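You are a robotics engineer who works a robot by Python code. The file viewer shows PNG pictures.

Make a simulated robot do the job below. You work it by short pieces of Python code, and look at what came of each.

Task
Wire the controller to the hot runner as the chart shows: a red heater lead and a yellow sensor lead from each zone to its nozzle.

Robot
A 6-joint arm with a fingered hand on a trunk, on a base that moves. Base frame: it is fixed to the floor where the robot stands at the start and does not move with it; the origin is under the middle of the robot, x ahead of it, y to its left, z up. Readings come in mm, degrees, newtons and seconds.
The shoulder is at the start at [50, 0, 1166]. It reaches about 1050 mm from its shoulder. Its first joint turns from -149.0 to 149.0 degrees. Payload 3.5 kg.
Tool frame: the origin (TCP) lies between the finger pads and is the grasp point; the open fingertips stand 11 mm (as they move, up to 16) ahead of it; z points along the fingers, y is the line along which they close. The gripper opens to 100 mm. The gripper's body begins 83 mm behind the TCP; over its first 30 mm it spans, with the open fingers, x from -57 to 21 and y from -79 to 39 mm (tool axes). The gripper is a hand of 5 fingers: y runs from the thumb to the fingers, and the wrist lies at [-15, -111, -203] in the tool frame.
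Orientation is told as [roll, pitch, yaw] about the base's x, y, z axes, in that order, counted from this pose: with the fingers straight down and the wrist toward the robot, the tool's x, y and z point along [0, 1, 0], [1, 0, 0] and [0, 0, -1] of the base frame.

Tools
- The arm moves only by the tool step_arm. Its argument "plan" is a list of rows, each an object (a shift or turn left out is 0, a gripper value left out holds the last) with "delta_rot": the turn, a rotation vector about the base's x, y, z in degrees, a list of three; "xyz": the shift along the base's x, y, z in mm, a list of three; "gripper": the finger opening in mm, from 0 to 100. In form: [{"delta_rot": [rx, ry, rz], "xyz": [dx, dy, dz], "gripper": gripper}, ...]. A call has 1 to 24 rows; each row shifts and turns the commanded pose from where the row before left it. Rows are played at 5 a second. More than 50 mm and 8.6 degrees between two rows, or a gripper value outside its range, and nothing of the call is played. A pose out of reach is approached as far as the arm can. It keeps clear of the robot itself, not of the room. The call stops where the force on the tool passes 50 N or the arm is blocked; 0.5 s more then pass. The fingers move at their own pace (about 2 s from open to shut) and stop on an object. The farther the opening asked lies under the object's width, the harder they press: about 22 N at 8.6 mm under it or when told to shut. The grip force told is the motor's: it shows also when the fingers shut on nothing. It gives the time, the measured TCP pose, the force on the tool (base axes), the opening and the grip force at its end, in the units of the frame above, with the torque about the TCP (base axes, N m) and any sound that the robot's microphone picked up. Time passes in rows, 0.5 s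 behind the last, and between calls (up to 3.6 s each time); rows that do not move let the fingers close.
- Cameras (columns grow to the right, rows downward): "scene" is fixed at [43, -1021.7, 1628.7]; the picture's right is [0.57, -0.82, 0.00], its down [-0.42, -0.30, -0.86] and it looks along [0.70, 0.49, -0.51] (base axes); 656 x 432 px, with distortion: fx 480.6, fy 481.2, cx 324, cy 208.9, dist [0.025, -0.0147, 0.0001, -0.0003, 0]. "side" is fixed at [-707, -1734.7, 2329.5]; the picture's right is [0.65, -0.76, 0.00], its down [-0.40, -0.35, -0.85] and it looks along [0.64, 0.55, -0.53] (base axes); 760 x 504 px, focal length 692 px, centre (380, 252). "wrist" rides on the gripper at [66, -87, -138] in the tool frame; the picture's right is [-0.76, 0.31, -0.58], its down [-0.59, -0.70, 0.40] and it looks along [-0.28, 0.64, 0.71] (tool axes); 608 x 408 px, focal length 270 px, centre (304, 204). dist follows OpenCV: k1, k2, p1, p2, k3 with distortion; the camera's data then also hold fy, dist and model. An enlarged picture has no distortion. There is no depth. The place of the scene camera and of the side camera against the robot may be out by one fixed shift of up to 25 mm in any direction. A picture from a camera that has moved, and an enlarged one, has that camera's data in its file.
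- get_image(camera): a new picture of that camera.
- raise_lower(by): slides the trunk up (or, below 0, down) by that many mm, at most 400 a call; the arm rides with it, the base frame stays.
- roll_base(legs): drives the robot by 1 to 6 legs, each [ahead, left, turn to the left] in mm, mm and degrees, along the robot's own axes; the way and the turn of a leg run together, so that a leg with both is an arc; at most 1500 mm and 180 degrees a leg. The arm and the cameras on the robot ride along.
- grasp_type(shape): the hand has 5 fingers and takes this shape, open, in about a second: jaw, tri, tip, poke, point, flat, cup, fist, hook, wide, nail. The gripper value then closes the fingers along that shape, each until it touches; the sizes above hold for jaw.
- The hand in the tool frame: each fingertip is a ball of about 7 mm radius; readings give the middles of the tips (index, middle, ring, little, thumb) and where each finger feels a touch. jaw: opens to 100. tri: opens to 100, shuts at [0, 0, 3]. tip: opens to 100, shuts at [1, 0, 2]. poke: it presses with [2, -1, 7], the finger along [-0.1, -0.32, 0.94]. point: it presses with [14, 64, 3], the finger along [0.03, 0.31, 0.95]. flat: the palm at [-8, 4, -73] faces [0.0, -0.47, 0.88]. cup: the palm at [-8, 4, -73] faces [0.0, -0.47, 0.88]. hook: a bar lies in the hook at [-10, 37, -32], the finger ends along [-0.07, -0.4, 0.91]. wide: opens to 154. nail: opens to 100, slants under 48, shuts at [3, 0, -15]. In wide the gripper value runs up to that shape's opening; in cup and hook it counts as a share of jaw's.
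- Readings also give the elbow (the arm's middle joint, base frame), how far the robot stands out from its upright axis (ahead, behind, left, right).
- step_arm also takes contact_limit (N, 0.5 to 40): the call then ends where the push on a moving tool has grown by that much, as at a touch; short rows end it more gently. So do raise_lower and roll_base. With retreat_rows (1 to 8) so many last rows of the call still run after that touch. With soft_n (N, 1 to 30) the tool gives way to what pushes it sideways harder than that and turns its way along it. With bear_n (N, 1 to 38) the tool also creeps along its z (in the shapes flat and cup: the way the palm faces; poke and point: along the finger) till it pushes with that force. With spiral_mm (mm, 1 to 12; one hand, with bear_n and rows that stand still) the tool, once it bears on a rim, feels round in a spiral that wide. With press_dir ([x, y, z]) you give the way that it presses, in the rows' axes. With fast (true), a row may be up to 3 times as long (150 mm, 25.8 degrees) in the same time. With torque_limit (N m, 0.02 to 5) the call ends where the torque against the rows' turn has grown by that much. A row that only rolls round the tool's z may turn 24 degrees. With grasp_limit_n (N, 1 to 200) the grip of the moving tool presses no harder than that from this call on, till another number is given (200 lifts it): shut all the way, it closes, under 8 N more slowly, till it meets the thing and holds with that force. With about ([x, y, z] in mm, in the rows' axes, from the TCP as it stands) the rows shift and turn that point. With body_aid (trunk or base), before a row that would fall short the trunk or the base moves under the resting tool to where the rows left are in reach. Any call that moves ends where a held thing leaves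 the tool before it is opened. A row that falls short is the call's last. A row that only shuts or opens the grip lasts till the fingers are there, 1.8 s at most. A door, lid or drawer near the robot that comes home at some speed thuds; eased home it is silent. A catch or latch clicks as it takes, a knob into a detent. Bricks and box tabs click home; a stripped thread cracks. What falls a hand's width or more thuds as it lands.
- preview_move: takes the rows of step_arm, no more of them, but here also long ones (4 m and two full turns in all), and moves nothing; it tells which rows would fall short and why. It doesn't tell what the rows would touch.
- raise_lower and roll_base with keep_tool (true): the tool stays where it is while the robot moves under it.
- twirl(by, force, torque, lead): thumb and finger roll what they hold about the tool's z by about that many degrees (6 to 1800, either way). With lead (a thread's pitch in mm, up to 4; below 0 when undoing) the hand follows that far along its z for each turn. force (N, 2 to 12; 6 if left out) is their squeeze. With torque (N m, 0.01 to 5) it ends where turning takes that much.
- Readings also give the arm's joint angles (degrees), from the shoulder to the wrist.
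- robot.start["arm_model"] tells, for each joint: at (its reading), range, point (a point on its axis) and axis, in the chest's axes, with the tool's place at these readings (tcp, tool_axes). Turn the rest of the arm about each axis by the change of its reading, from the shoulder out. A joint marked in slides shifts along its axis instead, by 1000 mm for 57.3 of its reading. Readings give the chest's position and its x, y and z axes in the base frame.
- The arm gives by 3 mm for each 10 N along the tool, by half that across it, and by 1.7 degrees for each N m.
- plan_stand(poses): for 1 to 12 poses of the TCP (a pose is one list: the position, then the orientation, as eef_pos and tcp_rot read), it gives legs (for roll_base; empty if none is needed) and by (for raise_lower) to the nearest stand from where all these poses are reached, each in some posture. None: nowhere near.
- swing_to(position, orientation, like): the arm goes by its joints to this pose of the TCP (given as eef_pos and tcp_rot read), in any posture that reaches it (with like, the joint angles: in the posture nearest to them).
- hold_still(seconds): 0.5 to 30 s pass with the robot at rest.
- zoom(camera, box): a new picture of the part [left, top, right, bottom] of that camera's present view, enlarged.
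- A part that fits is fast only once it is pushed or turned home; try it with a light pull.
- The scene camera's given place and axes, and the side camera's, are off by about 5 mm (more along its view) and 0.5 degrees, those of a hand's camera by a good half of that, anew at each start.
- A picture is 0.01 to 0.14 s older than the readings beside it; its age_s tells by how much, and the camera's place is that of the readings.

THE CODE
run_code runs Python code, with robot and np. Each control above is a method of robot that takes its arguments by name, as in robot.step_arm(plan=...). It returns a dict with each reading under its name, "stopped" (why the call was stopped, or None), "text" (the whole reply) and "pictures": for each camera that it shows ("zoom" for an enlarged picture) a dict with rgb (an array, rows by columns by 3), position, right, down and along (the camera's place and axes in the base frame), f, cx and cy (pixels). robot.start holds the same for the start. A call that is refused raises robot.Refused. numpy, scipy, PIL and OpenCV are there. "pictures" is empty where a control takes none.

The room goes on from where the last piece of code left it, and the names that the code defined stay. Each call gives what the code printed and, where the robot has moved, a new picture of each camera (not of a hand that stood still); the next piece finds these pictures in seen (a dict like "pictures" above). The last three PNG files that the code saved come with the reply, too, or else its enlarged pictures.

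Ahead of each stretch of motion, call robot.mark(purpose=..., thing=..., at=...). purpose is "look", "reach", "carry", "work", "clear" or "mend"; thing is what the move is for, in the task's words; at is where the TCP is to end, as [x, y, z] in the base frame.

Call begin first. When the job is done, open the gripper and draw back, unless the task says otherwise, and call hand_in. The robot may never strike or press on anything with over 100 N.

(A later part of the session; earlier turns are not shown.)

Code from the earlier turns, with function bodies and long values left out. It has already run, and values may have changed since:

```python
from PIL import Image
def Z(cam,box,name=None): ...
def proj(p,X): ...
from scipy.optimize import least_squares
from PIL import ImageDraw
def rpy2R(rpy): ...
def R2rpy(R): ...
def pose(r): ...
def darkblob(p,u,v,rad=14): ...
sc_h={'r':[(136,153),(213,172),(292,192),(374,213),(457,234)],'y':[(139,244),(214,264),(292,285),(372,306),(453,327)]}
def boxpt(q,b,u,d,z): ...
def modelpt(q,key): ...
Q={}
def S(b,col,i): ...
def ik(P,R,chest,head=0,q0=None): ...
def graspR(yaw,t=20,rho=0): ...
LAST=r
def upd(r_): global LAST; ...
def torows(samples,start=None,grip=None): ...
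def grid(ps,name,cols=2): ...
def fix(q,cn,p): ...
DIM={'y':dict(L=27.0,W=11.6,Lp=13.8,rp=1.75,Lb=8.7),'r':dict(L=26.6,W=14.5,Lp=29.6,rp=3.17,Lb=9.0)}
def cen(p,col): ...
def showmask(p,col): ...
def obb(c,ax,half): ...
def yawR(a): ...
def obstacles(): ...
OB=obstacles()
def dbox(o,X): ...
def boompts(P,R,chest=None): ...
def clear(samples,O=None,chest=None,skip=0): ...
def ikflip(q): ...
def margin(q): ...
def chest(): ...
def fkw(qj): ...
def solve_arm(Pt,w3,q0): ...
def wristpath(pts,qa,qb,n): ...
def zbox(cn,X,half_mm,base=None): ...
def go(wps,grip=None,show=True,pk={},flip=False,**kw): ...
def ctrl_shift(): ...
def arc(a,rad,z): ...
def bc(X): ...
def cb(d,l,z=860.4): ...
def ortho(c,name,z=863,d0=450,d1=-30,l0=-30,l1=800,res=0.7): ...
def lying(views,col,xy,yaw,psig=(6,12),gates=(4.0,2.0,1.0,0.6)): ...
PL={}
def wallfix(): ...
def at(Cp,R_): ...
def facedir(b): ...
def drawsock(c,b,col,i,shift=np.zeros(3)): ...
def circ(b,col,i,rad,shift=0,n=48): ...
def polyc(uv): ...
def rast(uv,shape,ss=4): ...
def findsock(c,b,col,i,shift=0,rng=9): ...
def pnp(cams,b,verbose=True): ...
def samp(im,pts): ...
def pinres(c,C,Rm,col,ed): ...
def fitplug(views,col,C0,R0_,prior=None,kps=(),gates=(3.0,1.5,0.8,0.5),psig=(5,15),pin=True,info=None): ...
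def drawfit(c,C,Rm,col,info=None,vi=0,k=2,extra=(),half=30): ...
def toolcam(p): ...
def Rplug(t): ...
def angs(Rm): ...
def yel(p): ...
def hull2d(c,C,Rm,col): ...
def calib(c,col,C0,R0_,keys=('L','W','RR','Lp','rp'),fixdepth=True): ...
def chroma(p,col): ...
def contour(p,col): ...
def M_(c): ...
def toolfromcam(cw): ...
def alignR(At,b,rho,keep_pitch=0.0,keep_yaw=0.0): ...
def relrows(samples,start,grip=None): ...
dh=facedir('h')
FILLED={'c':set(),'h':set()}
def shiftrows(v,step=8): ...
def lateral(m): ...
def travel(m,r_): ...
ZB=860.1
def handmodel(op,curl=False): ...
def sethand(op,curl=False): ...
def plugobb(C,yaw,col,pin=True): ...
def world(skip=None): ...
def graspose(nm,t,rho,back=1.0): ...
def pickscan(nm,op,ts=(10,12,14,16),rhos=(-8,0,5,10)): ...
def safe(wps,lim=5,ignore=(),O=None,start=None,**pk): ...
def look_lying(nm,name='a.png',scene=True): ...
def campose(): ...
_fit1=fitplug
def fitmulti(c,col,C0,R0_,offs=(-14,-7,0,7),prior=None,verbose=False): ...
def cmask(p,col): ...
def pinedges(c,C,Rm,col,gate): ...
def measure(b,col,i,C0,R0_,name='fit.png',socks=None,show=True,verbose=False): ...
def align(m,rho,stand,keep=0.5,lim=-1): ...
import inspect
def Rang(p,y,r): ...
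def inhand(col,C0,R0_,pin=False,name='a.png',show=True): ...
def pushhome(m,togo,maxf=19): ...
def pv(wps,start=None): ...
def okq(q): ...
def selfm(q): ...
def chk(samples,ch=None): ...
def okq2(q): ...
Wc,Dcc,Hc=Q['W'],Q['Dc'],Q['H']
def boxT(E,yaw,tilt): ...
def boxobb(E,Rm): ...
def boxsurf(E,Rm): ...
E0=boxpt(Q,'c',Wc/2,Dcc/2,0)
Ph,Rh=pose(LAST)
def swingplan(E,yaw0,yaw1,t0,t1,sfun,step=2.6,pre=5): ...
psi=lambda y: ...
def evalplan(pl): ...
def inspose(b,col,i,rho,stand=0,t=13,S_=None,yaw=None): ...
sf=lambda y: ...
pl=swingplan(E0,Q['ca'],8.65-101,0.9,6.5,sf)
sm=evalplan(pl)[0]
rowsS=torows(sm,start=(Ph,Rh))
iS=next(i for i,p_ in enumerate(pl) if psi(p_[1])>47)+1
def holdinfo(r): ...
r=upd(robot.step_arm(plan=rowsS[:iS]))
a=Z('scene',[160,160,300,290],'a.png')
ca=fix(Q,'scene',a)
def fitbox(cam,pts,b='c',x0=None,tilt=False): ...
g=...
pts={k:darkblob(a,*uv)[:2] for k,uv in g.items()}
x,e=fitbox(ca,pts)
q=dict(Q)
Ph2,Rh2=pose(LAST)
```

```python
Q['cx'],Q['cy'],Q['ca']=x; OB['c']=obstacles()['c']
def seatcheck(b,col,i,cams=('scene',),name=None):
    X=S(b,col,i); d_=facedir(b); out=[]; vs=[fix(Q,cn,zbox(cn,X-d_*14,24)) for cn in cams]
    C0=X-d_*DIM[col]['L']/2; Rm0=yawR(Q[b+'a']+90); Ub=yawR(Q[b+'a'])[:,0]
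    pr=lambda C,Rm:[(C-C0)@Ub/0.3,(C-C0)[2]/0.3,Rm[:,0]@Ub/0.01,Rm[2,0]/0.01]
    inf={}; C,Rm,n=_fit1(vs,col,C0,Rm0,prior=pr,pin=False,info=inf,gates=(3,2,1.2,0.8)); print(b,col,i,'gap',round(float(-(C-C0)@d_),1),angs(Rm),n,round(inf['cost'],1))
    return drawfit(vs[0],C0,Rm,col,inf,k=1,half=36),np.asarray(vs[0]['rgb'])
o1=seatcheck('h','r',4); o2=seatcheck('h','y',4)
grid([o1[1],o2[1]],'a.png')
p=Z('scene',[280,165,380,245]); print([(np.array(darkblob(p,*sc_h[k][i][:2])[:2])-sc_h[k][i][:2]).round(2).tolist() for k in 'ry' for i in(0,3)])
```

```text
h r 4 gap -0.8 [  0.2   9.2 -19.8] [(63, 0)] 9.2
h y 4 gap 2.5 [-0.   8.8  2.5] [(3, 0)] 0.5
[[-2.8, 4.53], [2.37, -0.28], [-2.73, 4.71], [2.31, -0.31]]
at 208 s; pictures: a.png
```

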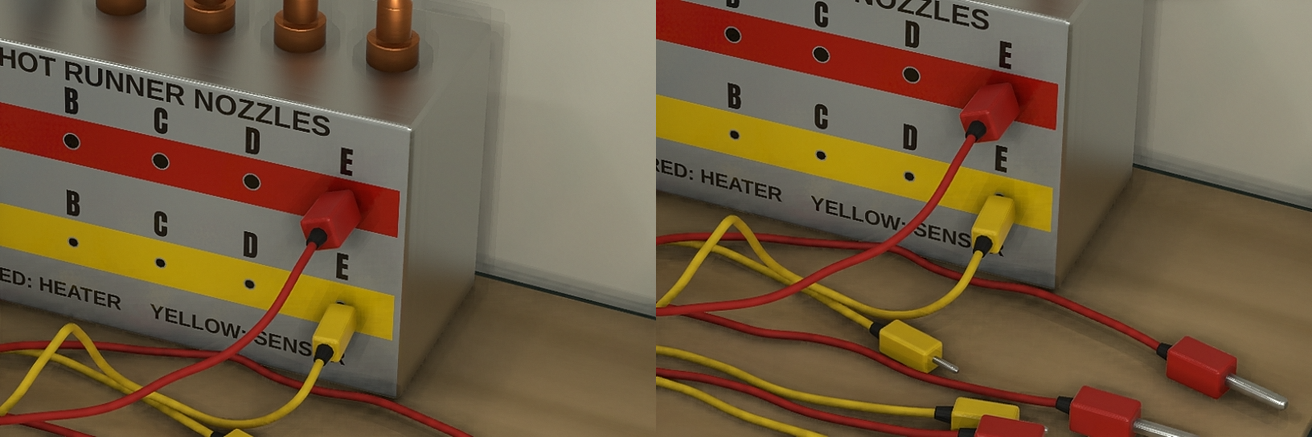

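```python
def refit_h():
    p=Z('scene',[280,165,380,245]); c_=fix(Q,'scene',p)
    pts={(k,i):darkblob(p,*proj(c_,S('h',k,i)))[:2] for k in 'ry' for i in range(5) if (k,i) not in FILLED['h']}
    ref={k:np.array(sc_h[k[0]][k[1]][:2]) for k in pts}
    return c_,pts,ref
c_,pts,ref=refit_h(); print(fitbox(c_,pts,'h'),fitbox(c_,ref,'h'),Q['hx'],Q['hy'],Q['ha'])
def wire(c,C,Rm,col,im,color=(0,255,0),k=1):
    d=DIM[col]; dr=ImageDraw.Draw(im); V=np.array([[x,y,z] for x in(-1,1) for y in(-1,1) for z in(-1,1)])*[d['L']/2,d['W']/2,d['W']/2]; uv=proj(c,C+V@Rm.T)*k
    for i in range(8):
        for j in range(i):
            if bin(i^j).count('1')==1: dr.line([*uv[i],*uv[j]],fill=color)
    u,v=proj(c,C-Rm[:,0]*(d['L']/2+d['Lb']))*k; dr.ellipse([u-2,v-2,u+2,v+2],outline=color)
outs=[]
for cn in('scene','side'):
    c2=fix(Q,cn,zbox(cn,S('h','y',4)+[0,0,15],10)); im=Image.fromarray(np.asarray(c2['rgb'])); u,v=proj(c2,S('h','y',4)+[-10,0,20]); k=3
    im=im.resize((im.width*k,im.height*k),Image.LANCZOS); im0=im.copy()
    for col in 'ry': wire(c2,S('h',col,4)+dh*1.3-dh*14,yawR(8.76),col,im,k=k)
    bx=[int(k*(u-70)),int(k*(v-110)),int(k*(u+70)),int(k*(v+110))]; outs+= [np.array(im0.crop(bx)),np.array(im.crop(bx))]
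Image.fromarray(np.hstack(outs)).save('a.png')
```

```text
(array([ 980.7, -374.4,  -78.9]), np.float64(0.2349156267255239)) (array([ 981.6, -373.2,  -81.2]), np.float64(0.23099874594549874)) 981.6614937552415 -373.2020746151313 -81.24125110286764
at 208 s; pictures: a.png
```

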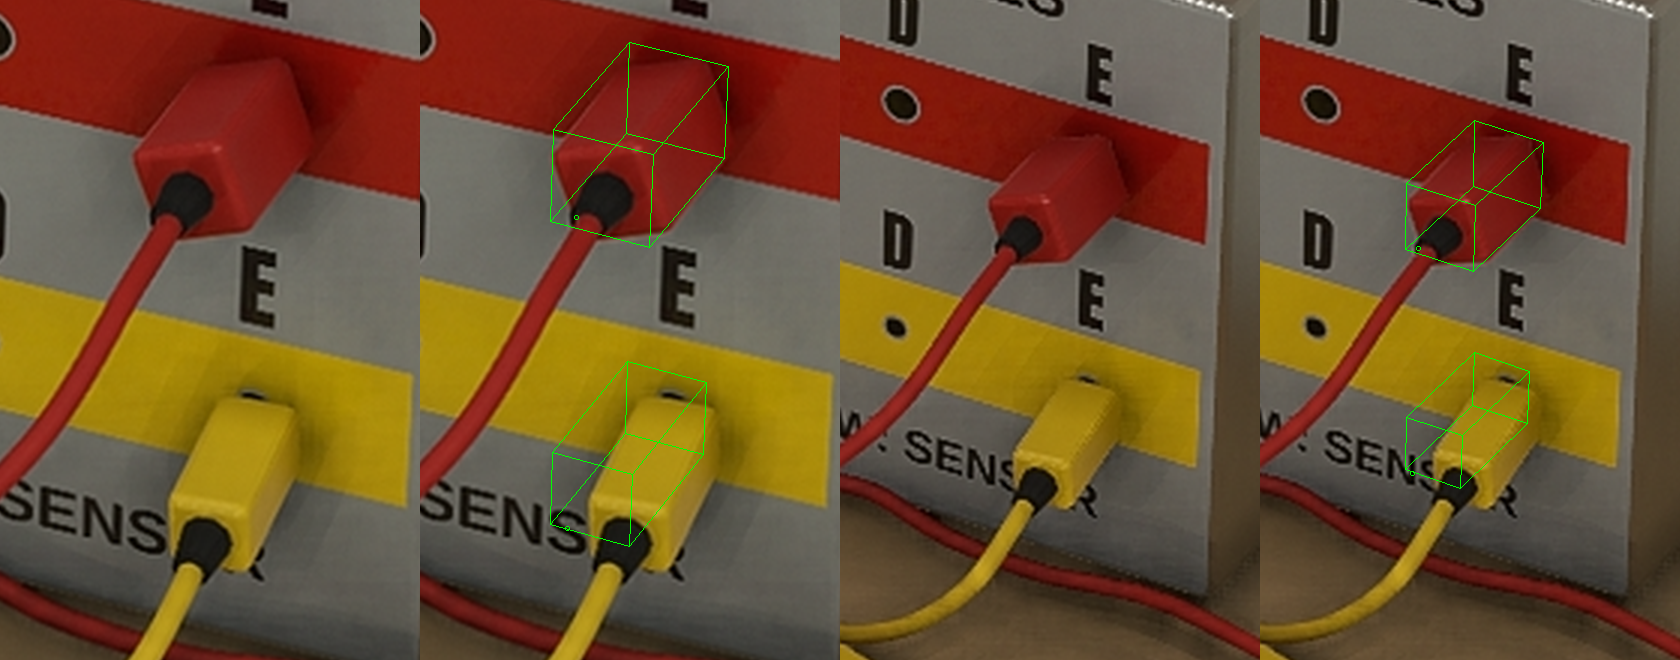

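```python
import glob,os
print(sorted(glob.glob('*.png'),key=os.path.getmtime)[-15:])
p=Z('scene',[215,185,295,265]); c_=fix(Q,'scene',p)
q=dict(Q); q['hx'],q['hy'],q['ha']=980.7,-374.4,-78.9
for k in(('r',0),('r',1),('y',0),('y',1)): print(k,'old',proj(c_,S('h',*k)).round(1),'now',proj(c_,modelpt(q,('s','h',*k))).round(1))
```

```text
['fit.png', 'c.png', 'b.png', 'a.png']
('r', 0) old [545.9  43.8] now [543.2  48.4]
('r', 1) old [623.1  63.2] now [622.3  66.3]
('y', 0) old [549.2 134.9] now [546.5 139.7]
('y', 1) old [624.8 155.1] now [624.  158.3]
at 208 s; pictures: 521_zoom.png
```

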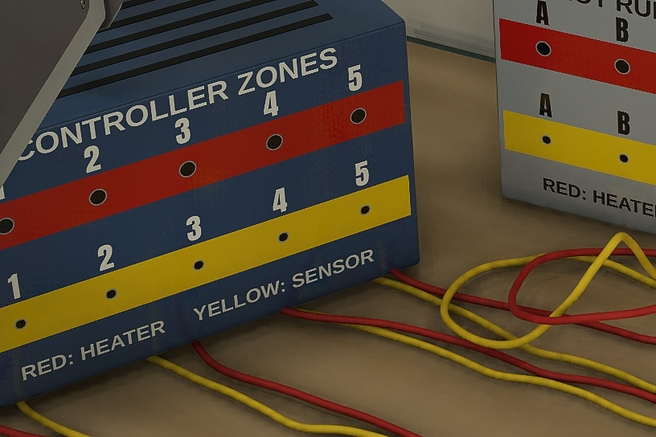

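```python
Q['hx'],Q['hy'],Q['ha']=980.7,-374.4,-78.9
ob_=obstacles(); OB['h']=ob_['h']; OB['nozzles']=ob_['nozzles']; dh=facedir('h')
outs=[]
for u_ in(-85,-20,50,100):
    X=boxpt(Q,'c',u_,0,3); c2=fix(Q,'scene',zbox('scene',X,10)); u,v=proj(c2,X); k=4
    im=Image.fromarray(np.asarray(c2['rgb'])); im=im.resize((im.width*k,im.height*k),Image.BICUBIC)
    o=np.array(im.crop([int(k*(u-95)),int(k*(v-50)),int(k*(u+95)),int(k*(v+50))])).astype(float); outs.append(np.clip((o/255)**0.6*300,0,255).astype(np.uint8))
Image.fromarray(np.vstack([np.hstack(outs[:2]),np.hstack(outs[2:])])).save('a.png')
```

```text
at 208 s; pictures: a.png
```

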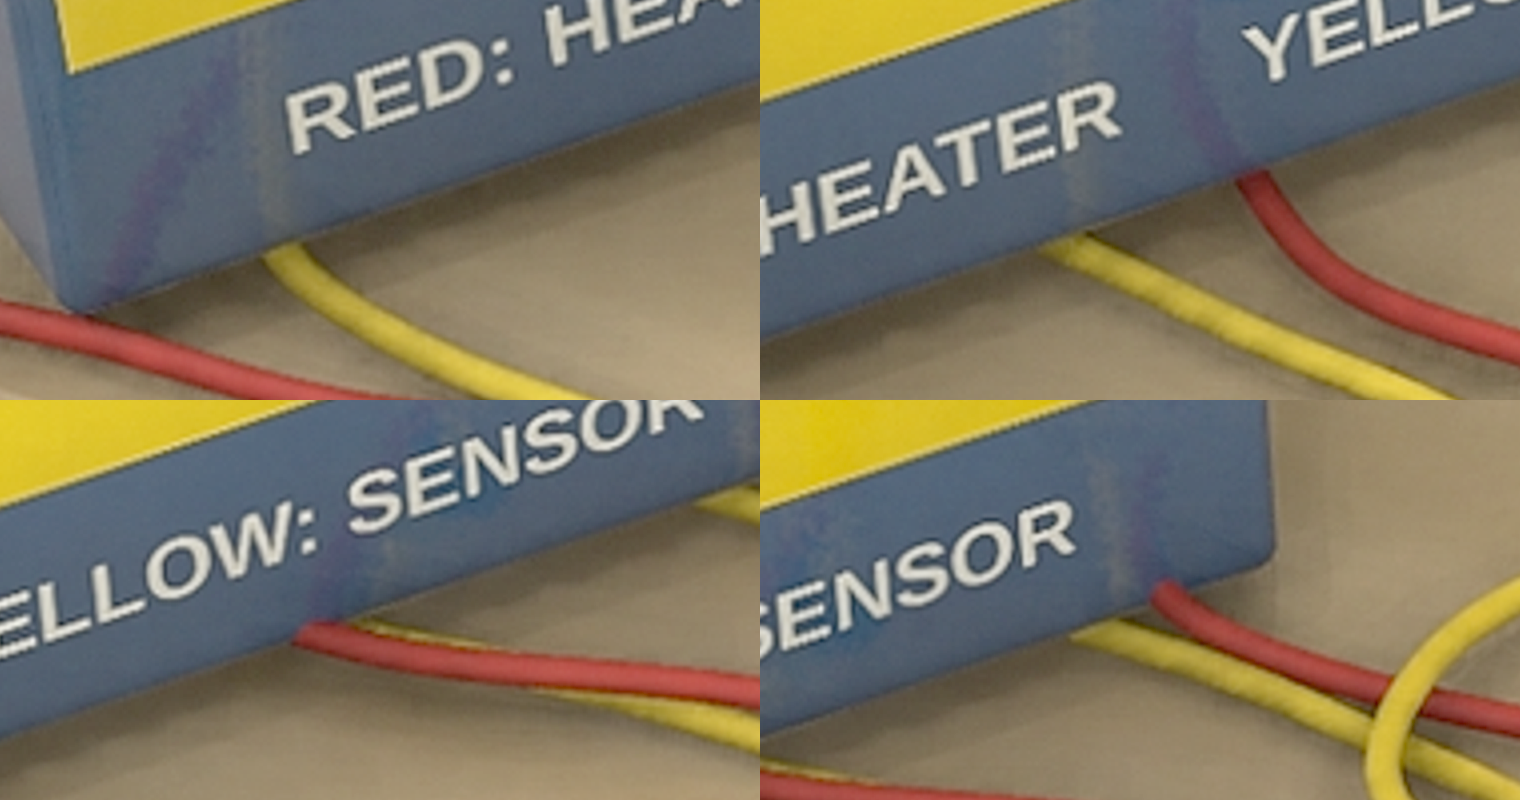

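```python
Q['cx'],Q['cy'],Q['ca']=772.5,-222.3,-21.7; OB['c']=obstacles()['c']
Rg_=rpy2R([0,0,Q['ca']+90]); tgt=boxpt(Q,'c',-Wc/2+14,Dcc/2+4,0); tgt[2]=996.5
print(tgt,ik(tgt,Rg_,*chest()).round(1)); assert not chk([(tgt,Rg_),(tgt+[0,0,25],Rg_)])
robot.mark(purpose='mend',thing='controller: regrip its near end after the slip',at=[float(v) for v in tgt])
r=go([(tgt+[0,0,22],Rg_)],grip=132,pk=dict(vmax=12),show=False); print(r['eef_pos'],r['grip_width'])
r=go([(tgt,Rg_)],pk=dict(vmax=10),contact_limit=4,show=False); holdinfo(r)
w=robot.get_image(camera='wrist')['pictures']['wrist']; cw=fix(Q,'wrist',w); Pc,Rc=toolfromcam(cw)
a=Z('wrist',[160,150,460,351]); ca=fix(Q,'wrist',a); im=Image.fromarray(np.asarray(a['rgb'])); dr=ImageDraw.Draw(im)
for d_ in (0,Dcc):
    for z_ in (2,Hc+2):
        X=boxpt(Q,'c',-Wc/2,d_,z_); u,v=proj(ca,X); dr.ellipse([u-3,v-3,u+3,v+3],outline=(0,255,0)); print(d_,z_,(Rc.T@(X-Pc)).round(1))
im.save('a.png')
```

```text
[ 696.5 -129.1  996.5] [-34.7  88.3   0.    1.   23.  -58.3 -40.6]
[697.9, -128.6, 1018.3] 131.6
[694.7, -128.8, 995.7] [0.1, -0.1, 68.4] F [0.0, -0.8, 0.0] M [0.03, -0.01, 0.0] 0.1 [None, None, None, None, None] None None
0 2 [ 13.6 -57.4 134.1]
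0 146.52779616254162 [ 13.9 -57.2 -10.5]
109.02033971307232 2 [ 13.2  51.6 134.2]
109.02033971307232 146.52779616254162 [ 13.5  51.9 -10.3]
at 211 s; pictures: scene, wrist, side, a.png
```

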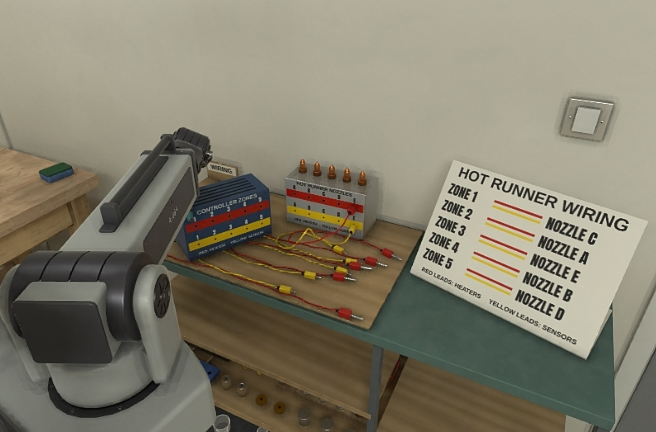

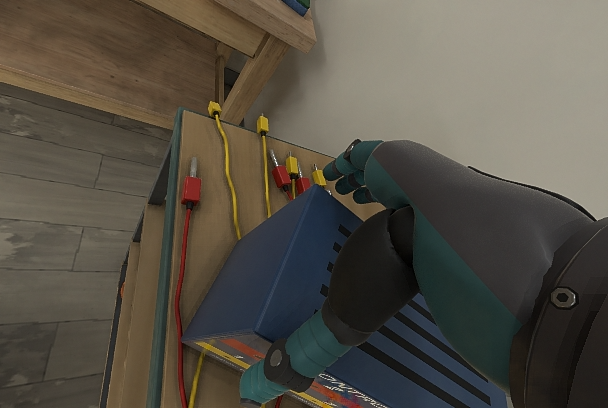

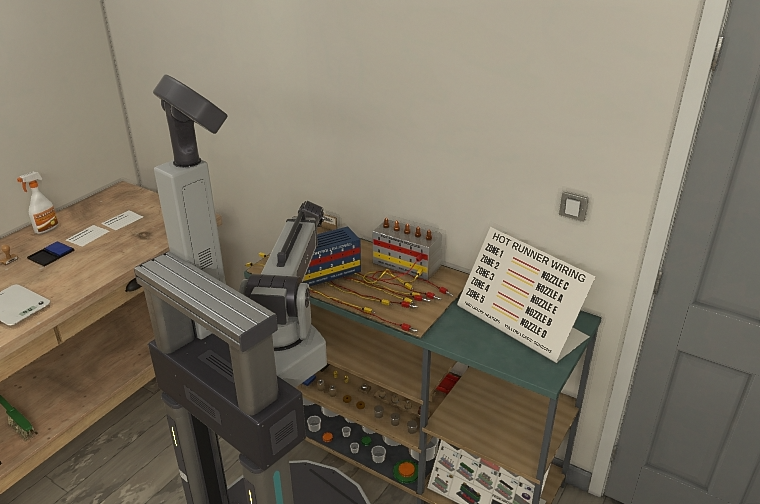

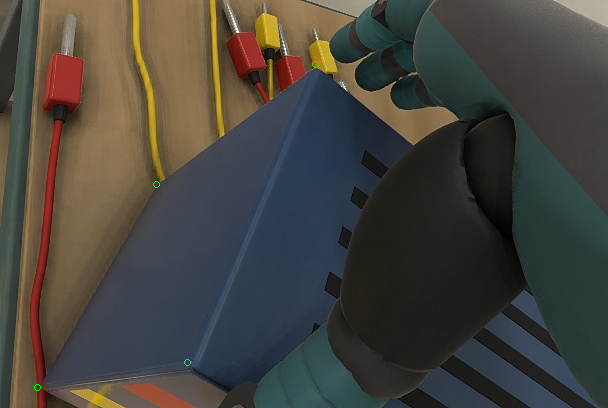

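```python
Uc=yawR(Q['ca'])[:,0]; Dc_=yawR(Q['ca'])[:,1]
r=upd(robot.step_arm(plan=[{'xyz':[float(v) for v in Uc*1.5+Dc_*1+[0,0,1]],'gripper':120},{'gripper':60},{},{}])); holdinfo(r)
assert r['grasp_force']>19
Ph,Rh=pose(LAST); E1=boxpt(Q,'c',Wc/2,Dcc/2,0); Eb,Rbx=boxT(E1,Q['ca'],0); relP=Rbx.T@(Ph-Eb); relR=Rbx.T@Rh
sm=[]
for t in (0.8,1.8,3,4.2,5.2,5.6):
    Eb,Rm=boxT(E1,Q['ca'],t); sm.append((Eb+Rm@relP,Rm@relR))
robot.mark(purpose='mend',thing='controller: lift its near end off the leads',at=[float(v) for v in sm[-1][0]])
rows=[{'xyz':[float(v) for v in Uc*0.5+[0,0,2.4]]}]*3+torows(sm,start=(Ph,Rh))
r=upd(robot.step_arm(plan=rows)); holdinfo(r); print(sm[-1][0])
Z('scene',[170,200,290,280],'a.png'); Z('wrist',[140,100,380,400],'b.png')
```

```text
[697.2, -130.0, 999.1] [0.3, -0.4, 68.8] F [1.7, 1.7, 4.7] M [0.12, 0.02, 0.17] 21.9 [[5.6, 51.6, -8.9], [-11.3, 50.7, 0.8], [-27.6, 51.2, -8.7], None, [1.1, -58.9, -6.8]] None None
[712.6, -135.4, 1023.9] [5.6, -0.2, 68.8] F [-1.2, -2.6, -21.7] M [0.25, -0.04, 0.08] 22.0 [[7.0, 53.0, -5.9], [-11.0, 52.5, -0.4], [-27.7, 51.9, -5.1], None, [1.0, -57.2, -6.0]] None None
[ 710.8 -135.4 1020.2]
at 216 s; pictures: scene, wrist, side, a.png, b.png
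```

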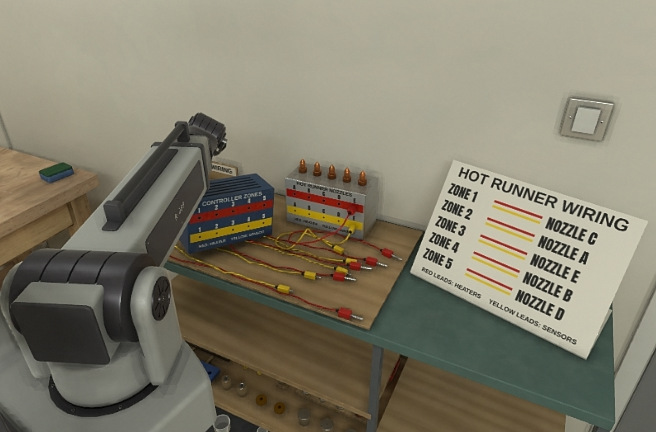

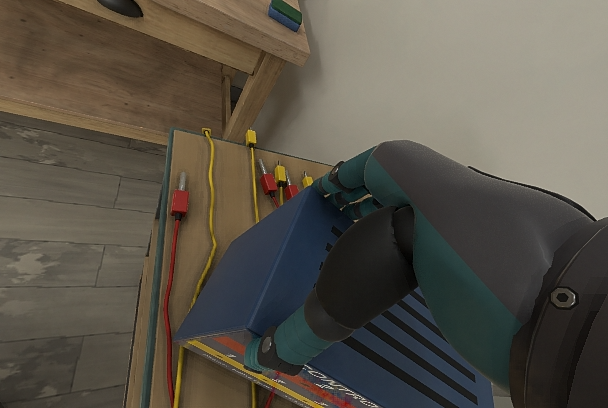

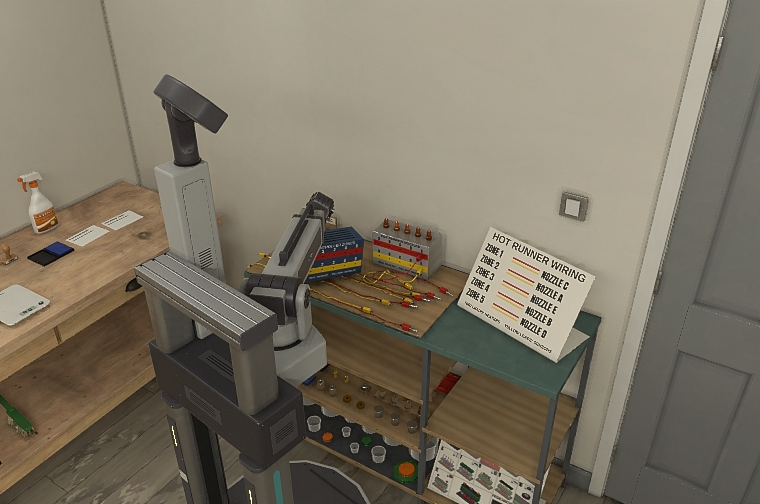

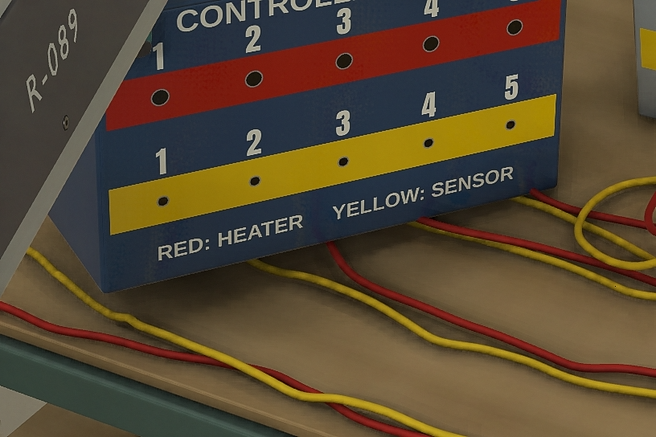

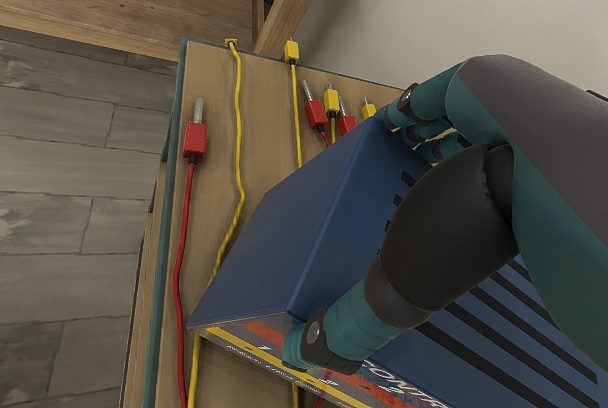

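```python
def edgeviews(us,z=10,name='a.png',cn='scene',hw=95,hh=55):
    outs=[]
    for u_ in us:
        X=boxpt(Q,'c',u_,-10,z); c2=fix(Q,cn,zbox(cn,X,10)); u,v=proj(c2,X); k=4
        im=Image.fromarray(np.asarray(c2['rgb'])); im=im.resize((im.width*k,im.height*k),Image.BICUBIC)
        o=np.array(im.crop([int(k*u)-k*hw,int(k*v)-k*hh,int(k*u)+k*hw,int(k*v)+k*hh])).astype(float); outs.append(np.clip((o/255)**0.6*300,0,255).astype(np.uint8))
    Image.fromarray(np.vstack([np.hstack(outs[:2]),np.hstack(outs[2:])])).save(name)
edgeviews((-85,-20,45,100))
Z('wrist',[190,340,290,407],'b.png'); Z('side',[300,255,390,315],'c.png')
```

```text
at 216 s; pictures: a.png, b.png, c.png
```

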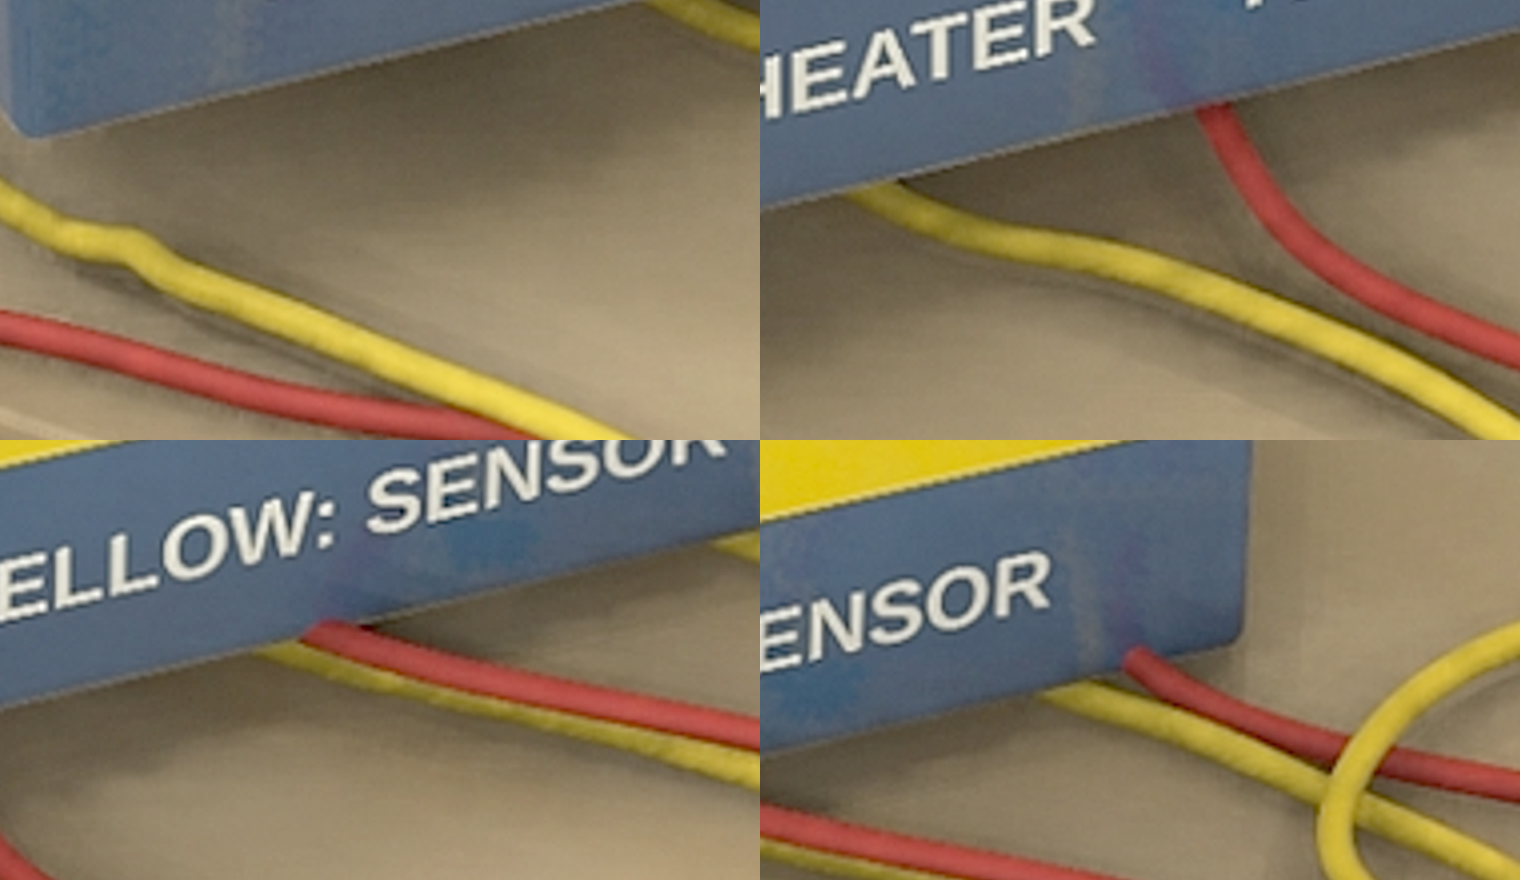

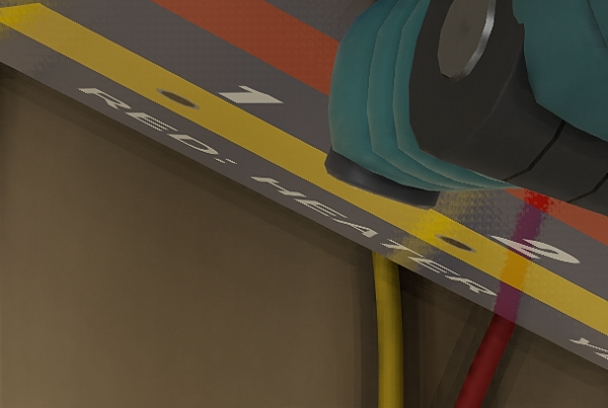

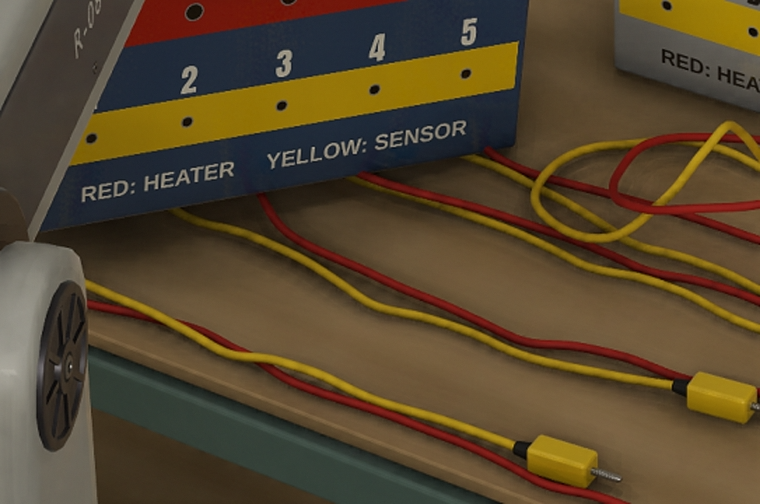

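```python
r=upd(robot.hold_still(seconds=1.5)); holdinfo(r); print(r['mean force'])
edgeviews((-85,-20,45,100))
p=Z('scene',[170,200,290,280]); c_=fix(Q,'scene',p)
g={('r',0):(160,97),('r',1):(254,78),('r',2):(345,61),('r',3):(431,44),('r',4):(515,27),('y',0):(163,201),('y',1):(255,181),('y',2):(344,161),('y',3):(429,143),('y',4):(510,125)}
pts={k:darkblob(p,*uv)[:2] for k,uv in g.items()}
def fittilt(cam,pts,x0):
    def P_(x,k):
        Eb,Rm=boxT([x[0],x[1],x[4]],x[2],x[3]); return Eb+Rm@np.array([-Wc/2+(k[1]-2)*Q['s'],-Dcc/2,Q['z'+k[0]]])
    s=least_squares(lambda x:np.r_[np.concatenate([proj(cam,P_(x,k))-np.array(uv) for k,uv in pts.items()]),(x[4]-860.5)/3],x0); return s.x,np.abs(s.fun).max()
print(fittilt(c_,pts,[E1[0],E1[1],Q['ca'],5,860]),E1)
```

```text
[712.5, -135.4, 1024.1] [5.5, -0.5, 68.8] F [0.0, -2.6, -20.3] M [0.31, -0.01, 0.09] 21.5 [[7.5, 52.8, -5.7], [-10.9, 52.2, 0.2], [-27.5, 52.2, -5.3], None, [1.5, -57.4, -6.1]] None None
[-1.03, -2.59, -20.39]
(array([ 900.8, -217.1,  -21.6,    6.8,  860.2]), np.float64(0.3625483719889928)) [ 903.3 -215.7  859.7]
at 217 s; pictures: scene, wrist, side, a.png
```

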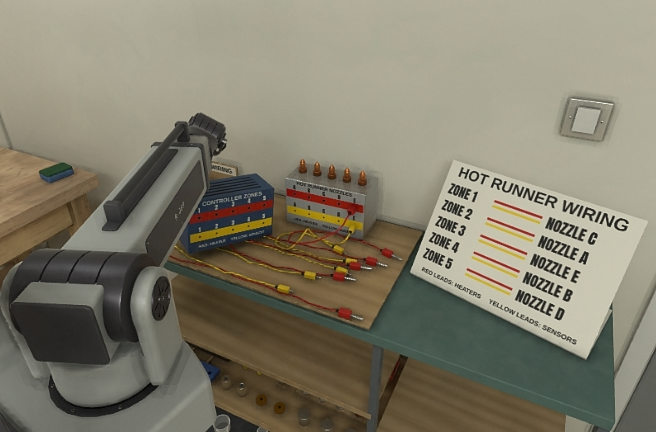

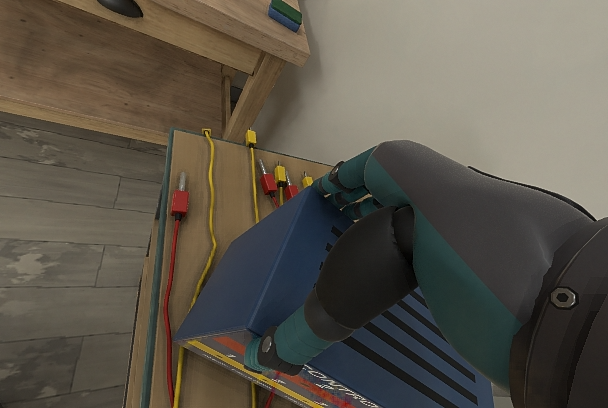

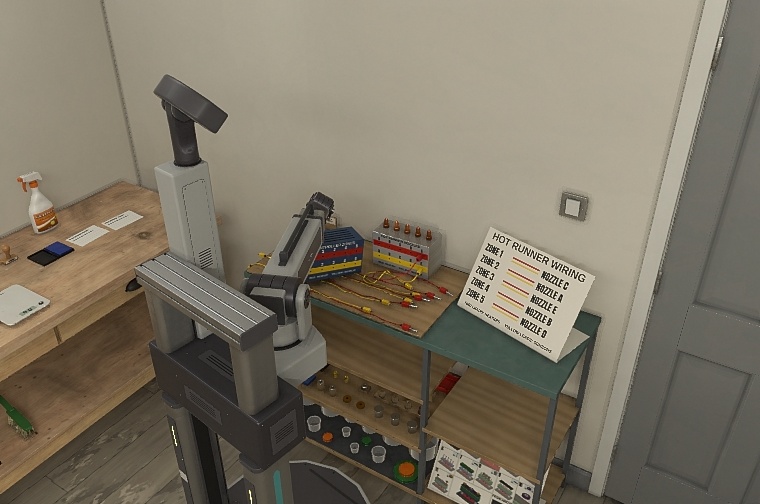

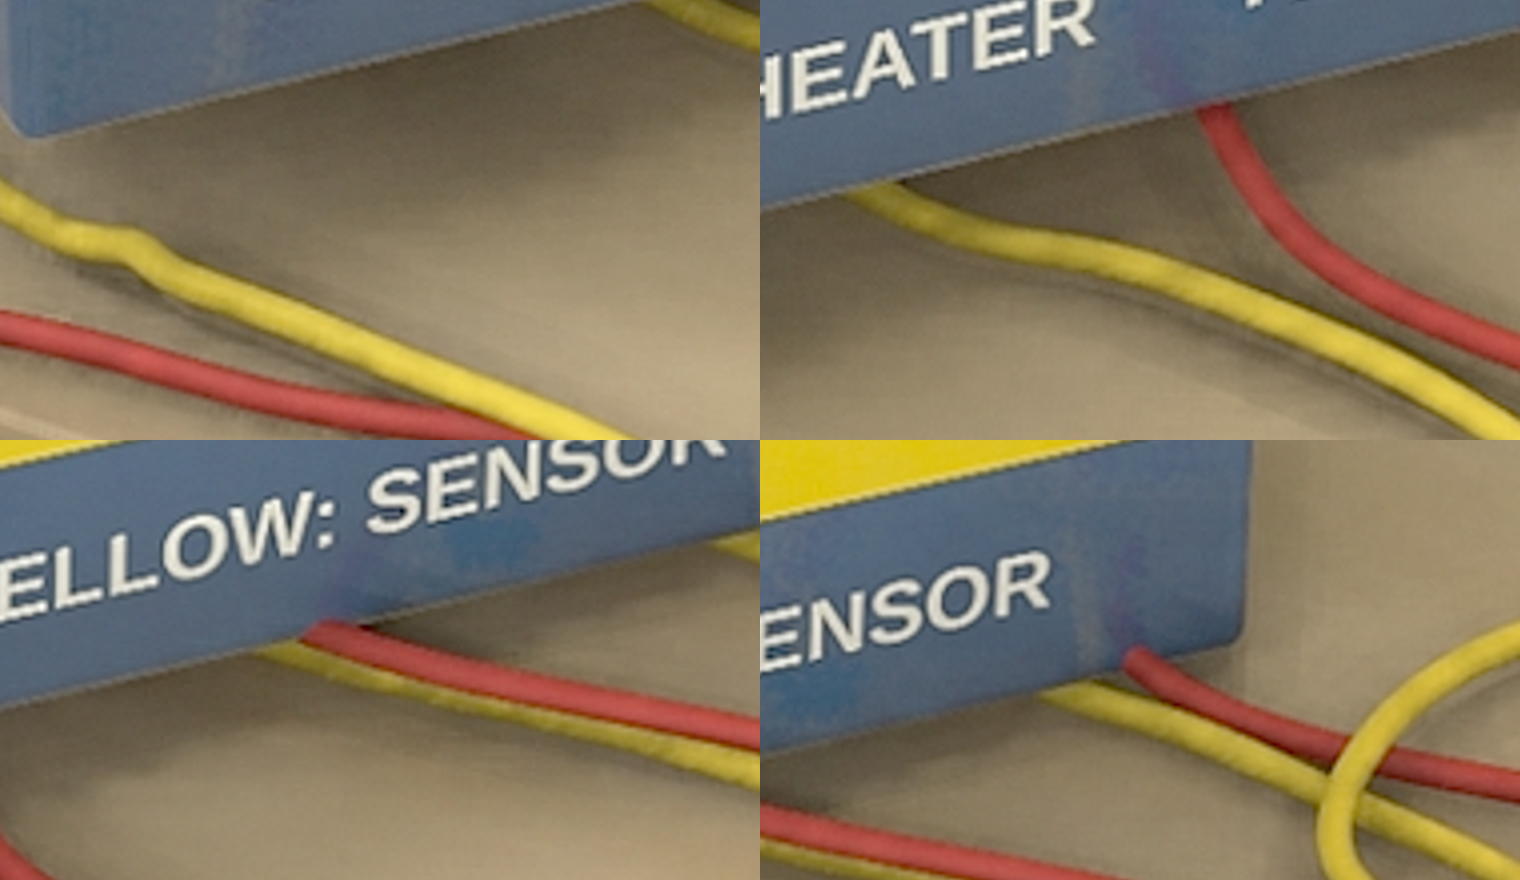

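```python
back=[{'xyz':[-v for v in r_['xyz']],'delta_rot':[-v for v in r_.get('delta_rot',[0,0,0])]} for r_ in rows[::-1]]
# finer steps for the touch-down
robot.mark(purpose='mend',thing='controller: set its near end down',at=[float(v) for v in Ph])
r=upd(robot.step_arm(plan=back)); holdinfo(r)
s=robot.get_image(camera='scene')['pictures']['scene']
p=Z('scene',[255,215,405,330],'a.png'); cR=fix(Q,'scene',p)
ortho(cR,'b.png',z=866,d0=330,d1=-20,l0=330,l1=760,res=0.5);
```

```text
[697.8, -128.8, 1003.0] [-0.2, -0.7, 68.6] F [-0.3, -4.2, -2.6] M [0.5, -0.22, 0.15] 22.1 [[7.1, 53.1, -5.7], [-11.2, 53.6, -0.5], [-28.0, 53.1, -4.4], None, [2.4, -57.2, -5.2]] None None
at 220 s; pictures: scene, wrist, side, a.png, b.png
```

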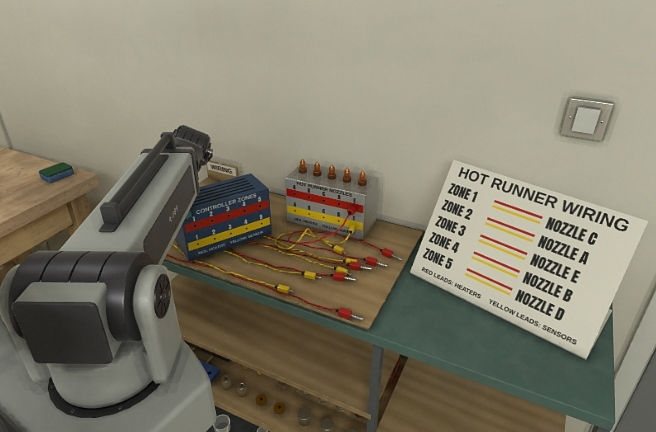

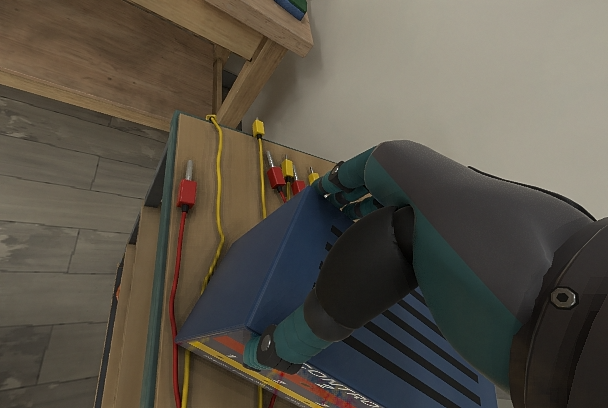

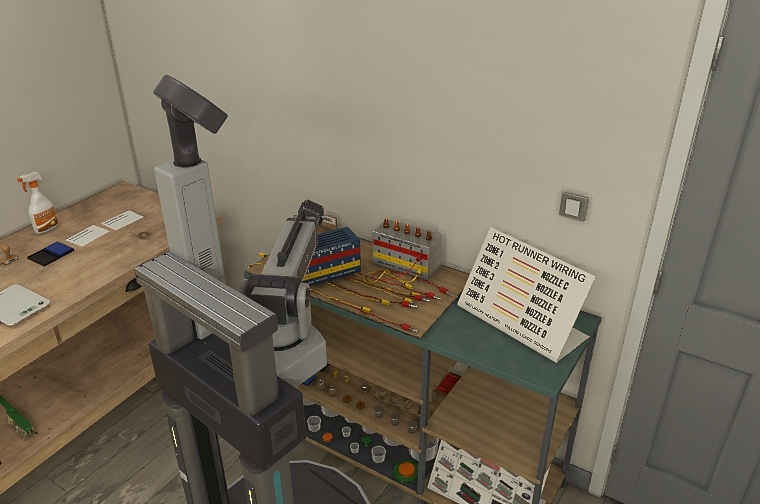

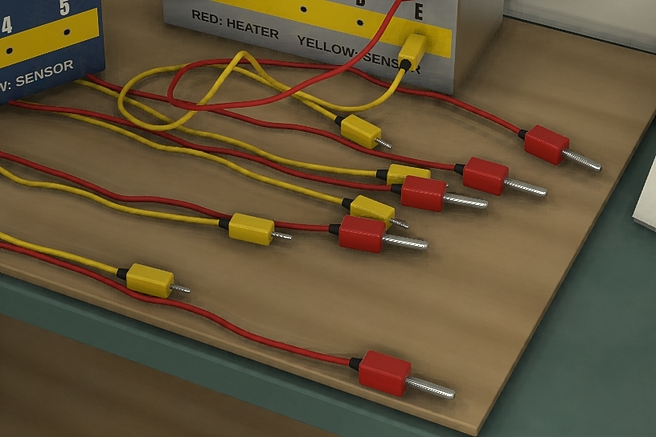

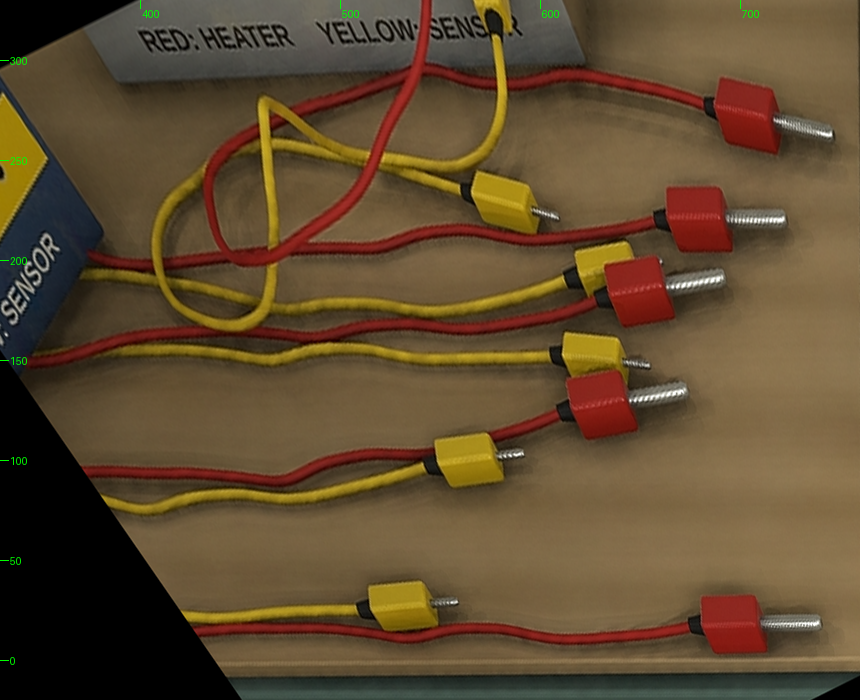

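```python
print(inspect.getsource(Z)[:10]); 
est={'Rr1':(18,697,-81),'Ry1':(27,530,-79),'Ry2':(101,565,-76),'Rr2':(128,631,-72),'Ry3':(150,626,-87),'Rr3':(185,650,-72),'Ry4':(197,632,-70),'Rr4':(221,680,-81),'Ry5':(229,582,-98),'Rr5':(272,705,-95)}
vs={}
for nm,(d_,l_,yw) in est.items():
    X=cb(d_,l_,867); v1=fix(Q,'scene',zbox('scene',X,20)); C,y2,n=lying([v1],nm[1],X[:2],yw,psig=(3,8),gates=(3,2,1.2,0.8)); PL[nm]=(C,y2); vs[nm]=v1
    print(nm,C.round(1),bc(C).round(),round(y2,1),n)
im=Image.fromarray(np.asarray(cR['rgb'])).resize((1312,874),Image.LANCZOS)
for nm in est: wire(cR,PL[nm][0],yawR(PL[nm][1]),nm[1],im,k=2)
im.save('a.png')
```

```text
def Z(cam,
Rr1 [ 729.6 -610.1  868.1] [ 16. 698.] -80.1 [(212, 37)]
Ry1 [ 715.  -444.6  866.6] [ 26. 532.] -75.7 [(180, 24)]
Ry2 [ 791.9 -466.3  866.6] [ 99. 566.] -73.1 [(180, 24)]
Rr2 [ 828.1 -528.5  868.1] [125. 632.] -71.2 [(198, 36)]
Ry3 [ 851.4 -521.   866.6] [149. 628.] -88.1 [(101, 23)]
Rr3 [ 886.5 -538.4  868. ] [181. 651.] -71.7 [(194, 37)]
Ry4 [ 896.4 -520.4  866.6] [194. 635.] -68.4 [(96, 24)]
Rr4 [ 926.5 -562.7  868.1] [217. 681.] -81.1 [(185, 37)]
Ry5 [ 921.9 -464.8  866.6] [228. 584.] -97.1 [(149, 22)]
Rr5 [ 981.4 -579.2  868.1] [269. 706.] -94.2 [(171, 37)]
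at 220 s; pictures: a.png
```

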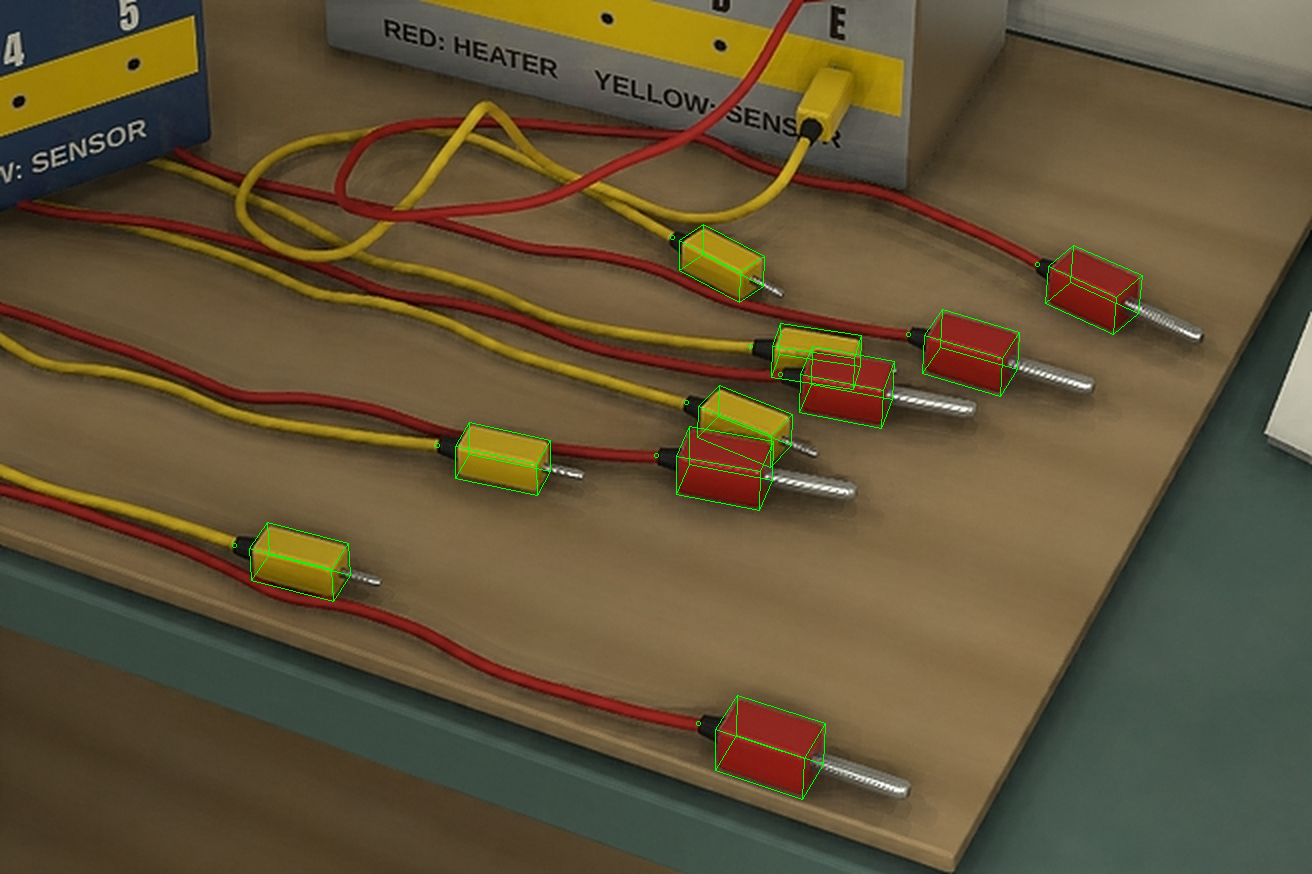

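```python
def pinpose(nm,s,t,rho,dyaw=0):
    C,yw=PL[nm]; R_=graspR(yw+180+dyaw,t,rho); X=np.array([C[0],C[1],ZB+max(7.9,6.9+abs(np.sin(np.radians(rho)))*12)])+yawR(yw)[:,0]*s
    return X-R_@np.array([2.9,0,-14.4]),R_
sethand(14); O=world('Rr3'); del O['board']
for s_ in (22,26):
  for dy in (0,-8):
    print(s_,dy,[(rho,min([(v[0],k,v[2]) for k,v in clear([pinpose('Rr3',s_,3,rho,dy)],O).items()])) for rho in(-4,0,4,8)])
G=pinpose('Rr3',23,3,3); print(ik(*G,*chest()).round(1),R2rpy(G[1]))
```

```text
22 0 [(-4, (-0.5, 'Rr4', 3)), (0, (-2.3, 'Rr4', 3)), (4, (-4.1, 'Rr4', 3)), (8, (-5.2, 'Rr4', 3))]
22 -8 [(-4, (-0.6, 'Rr4', 3)), (0, (-2.4, 'Rr4', 3)), (4, (-4.2, 'Rr4', 3)), (8, (-5.3, 'Rr4', 3))]
26 0 [(-4, (-0.8, 'Rr4', 3)), (0, (-2.5, 'Rr4', 3)), (4, (-4.3, 'Rr4', 3)), (8, (-5.3, 'Rr4', 3))]
26 -8 [(-4, (-0.9, 'Rr4', 3)), (0, (-2.6, 'Rr4', 3)), (4, (-4.3, 'Rr4', 3)), (8, (-5.3, 'Rr4', 3))]
[ 10.1  74.6   0.    5.5  24.3 -47.5 -39.8] [ 3.   3.  18.3]
at 220 s; pictures: none, as the robot has not moved
```

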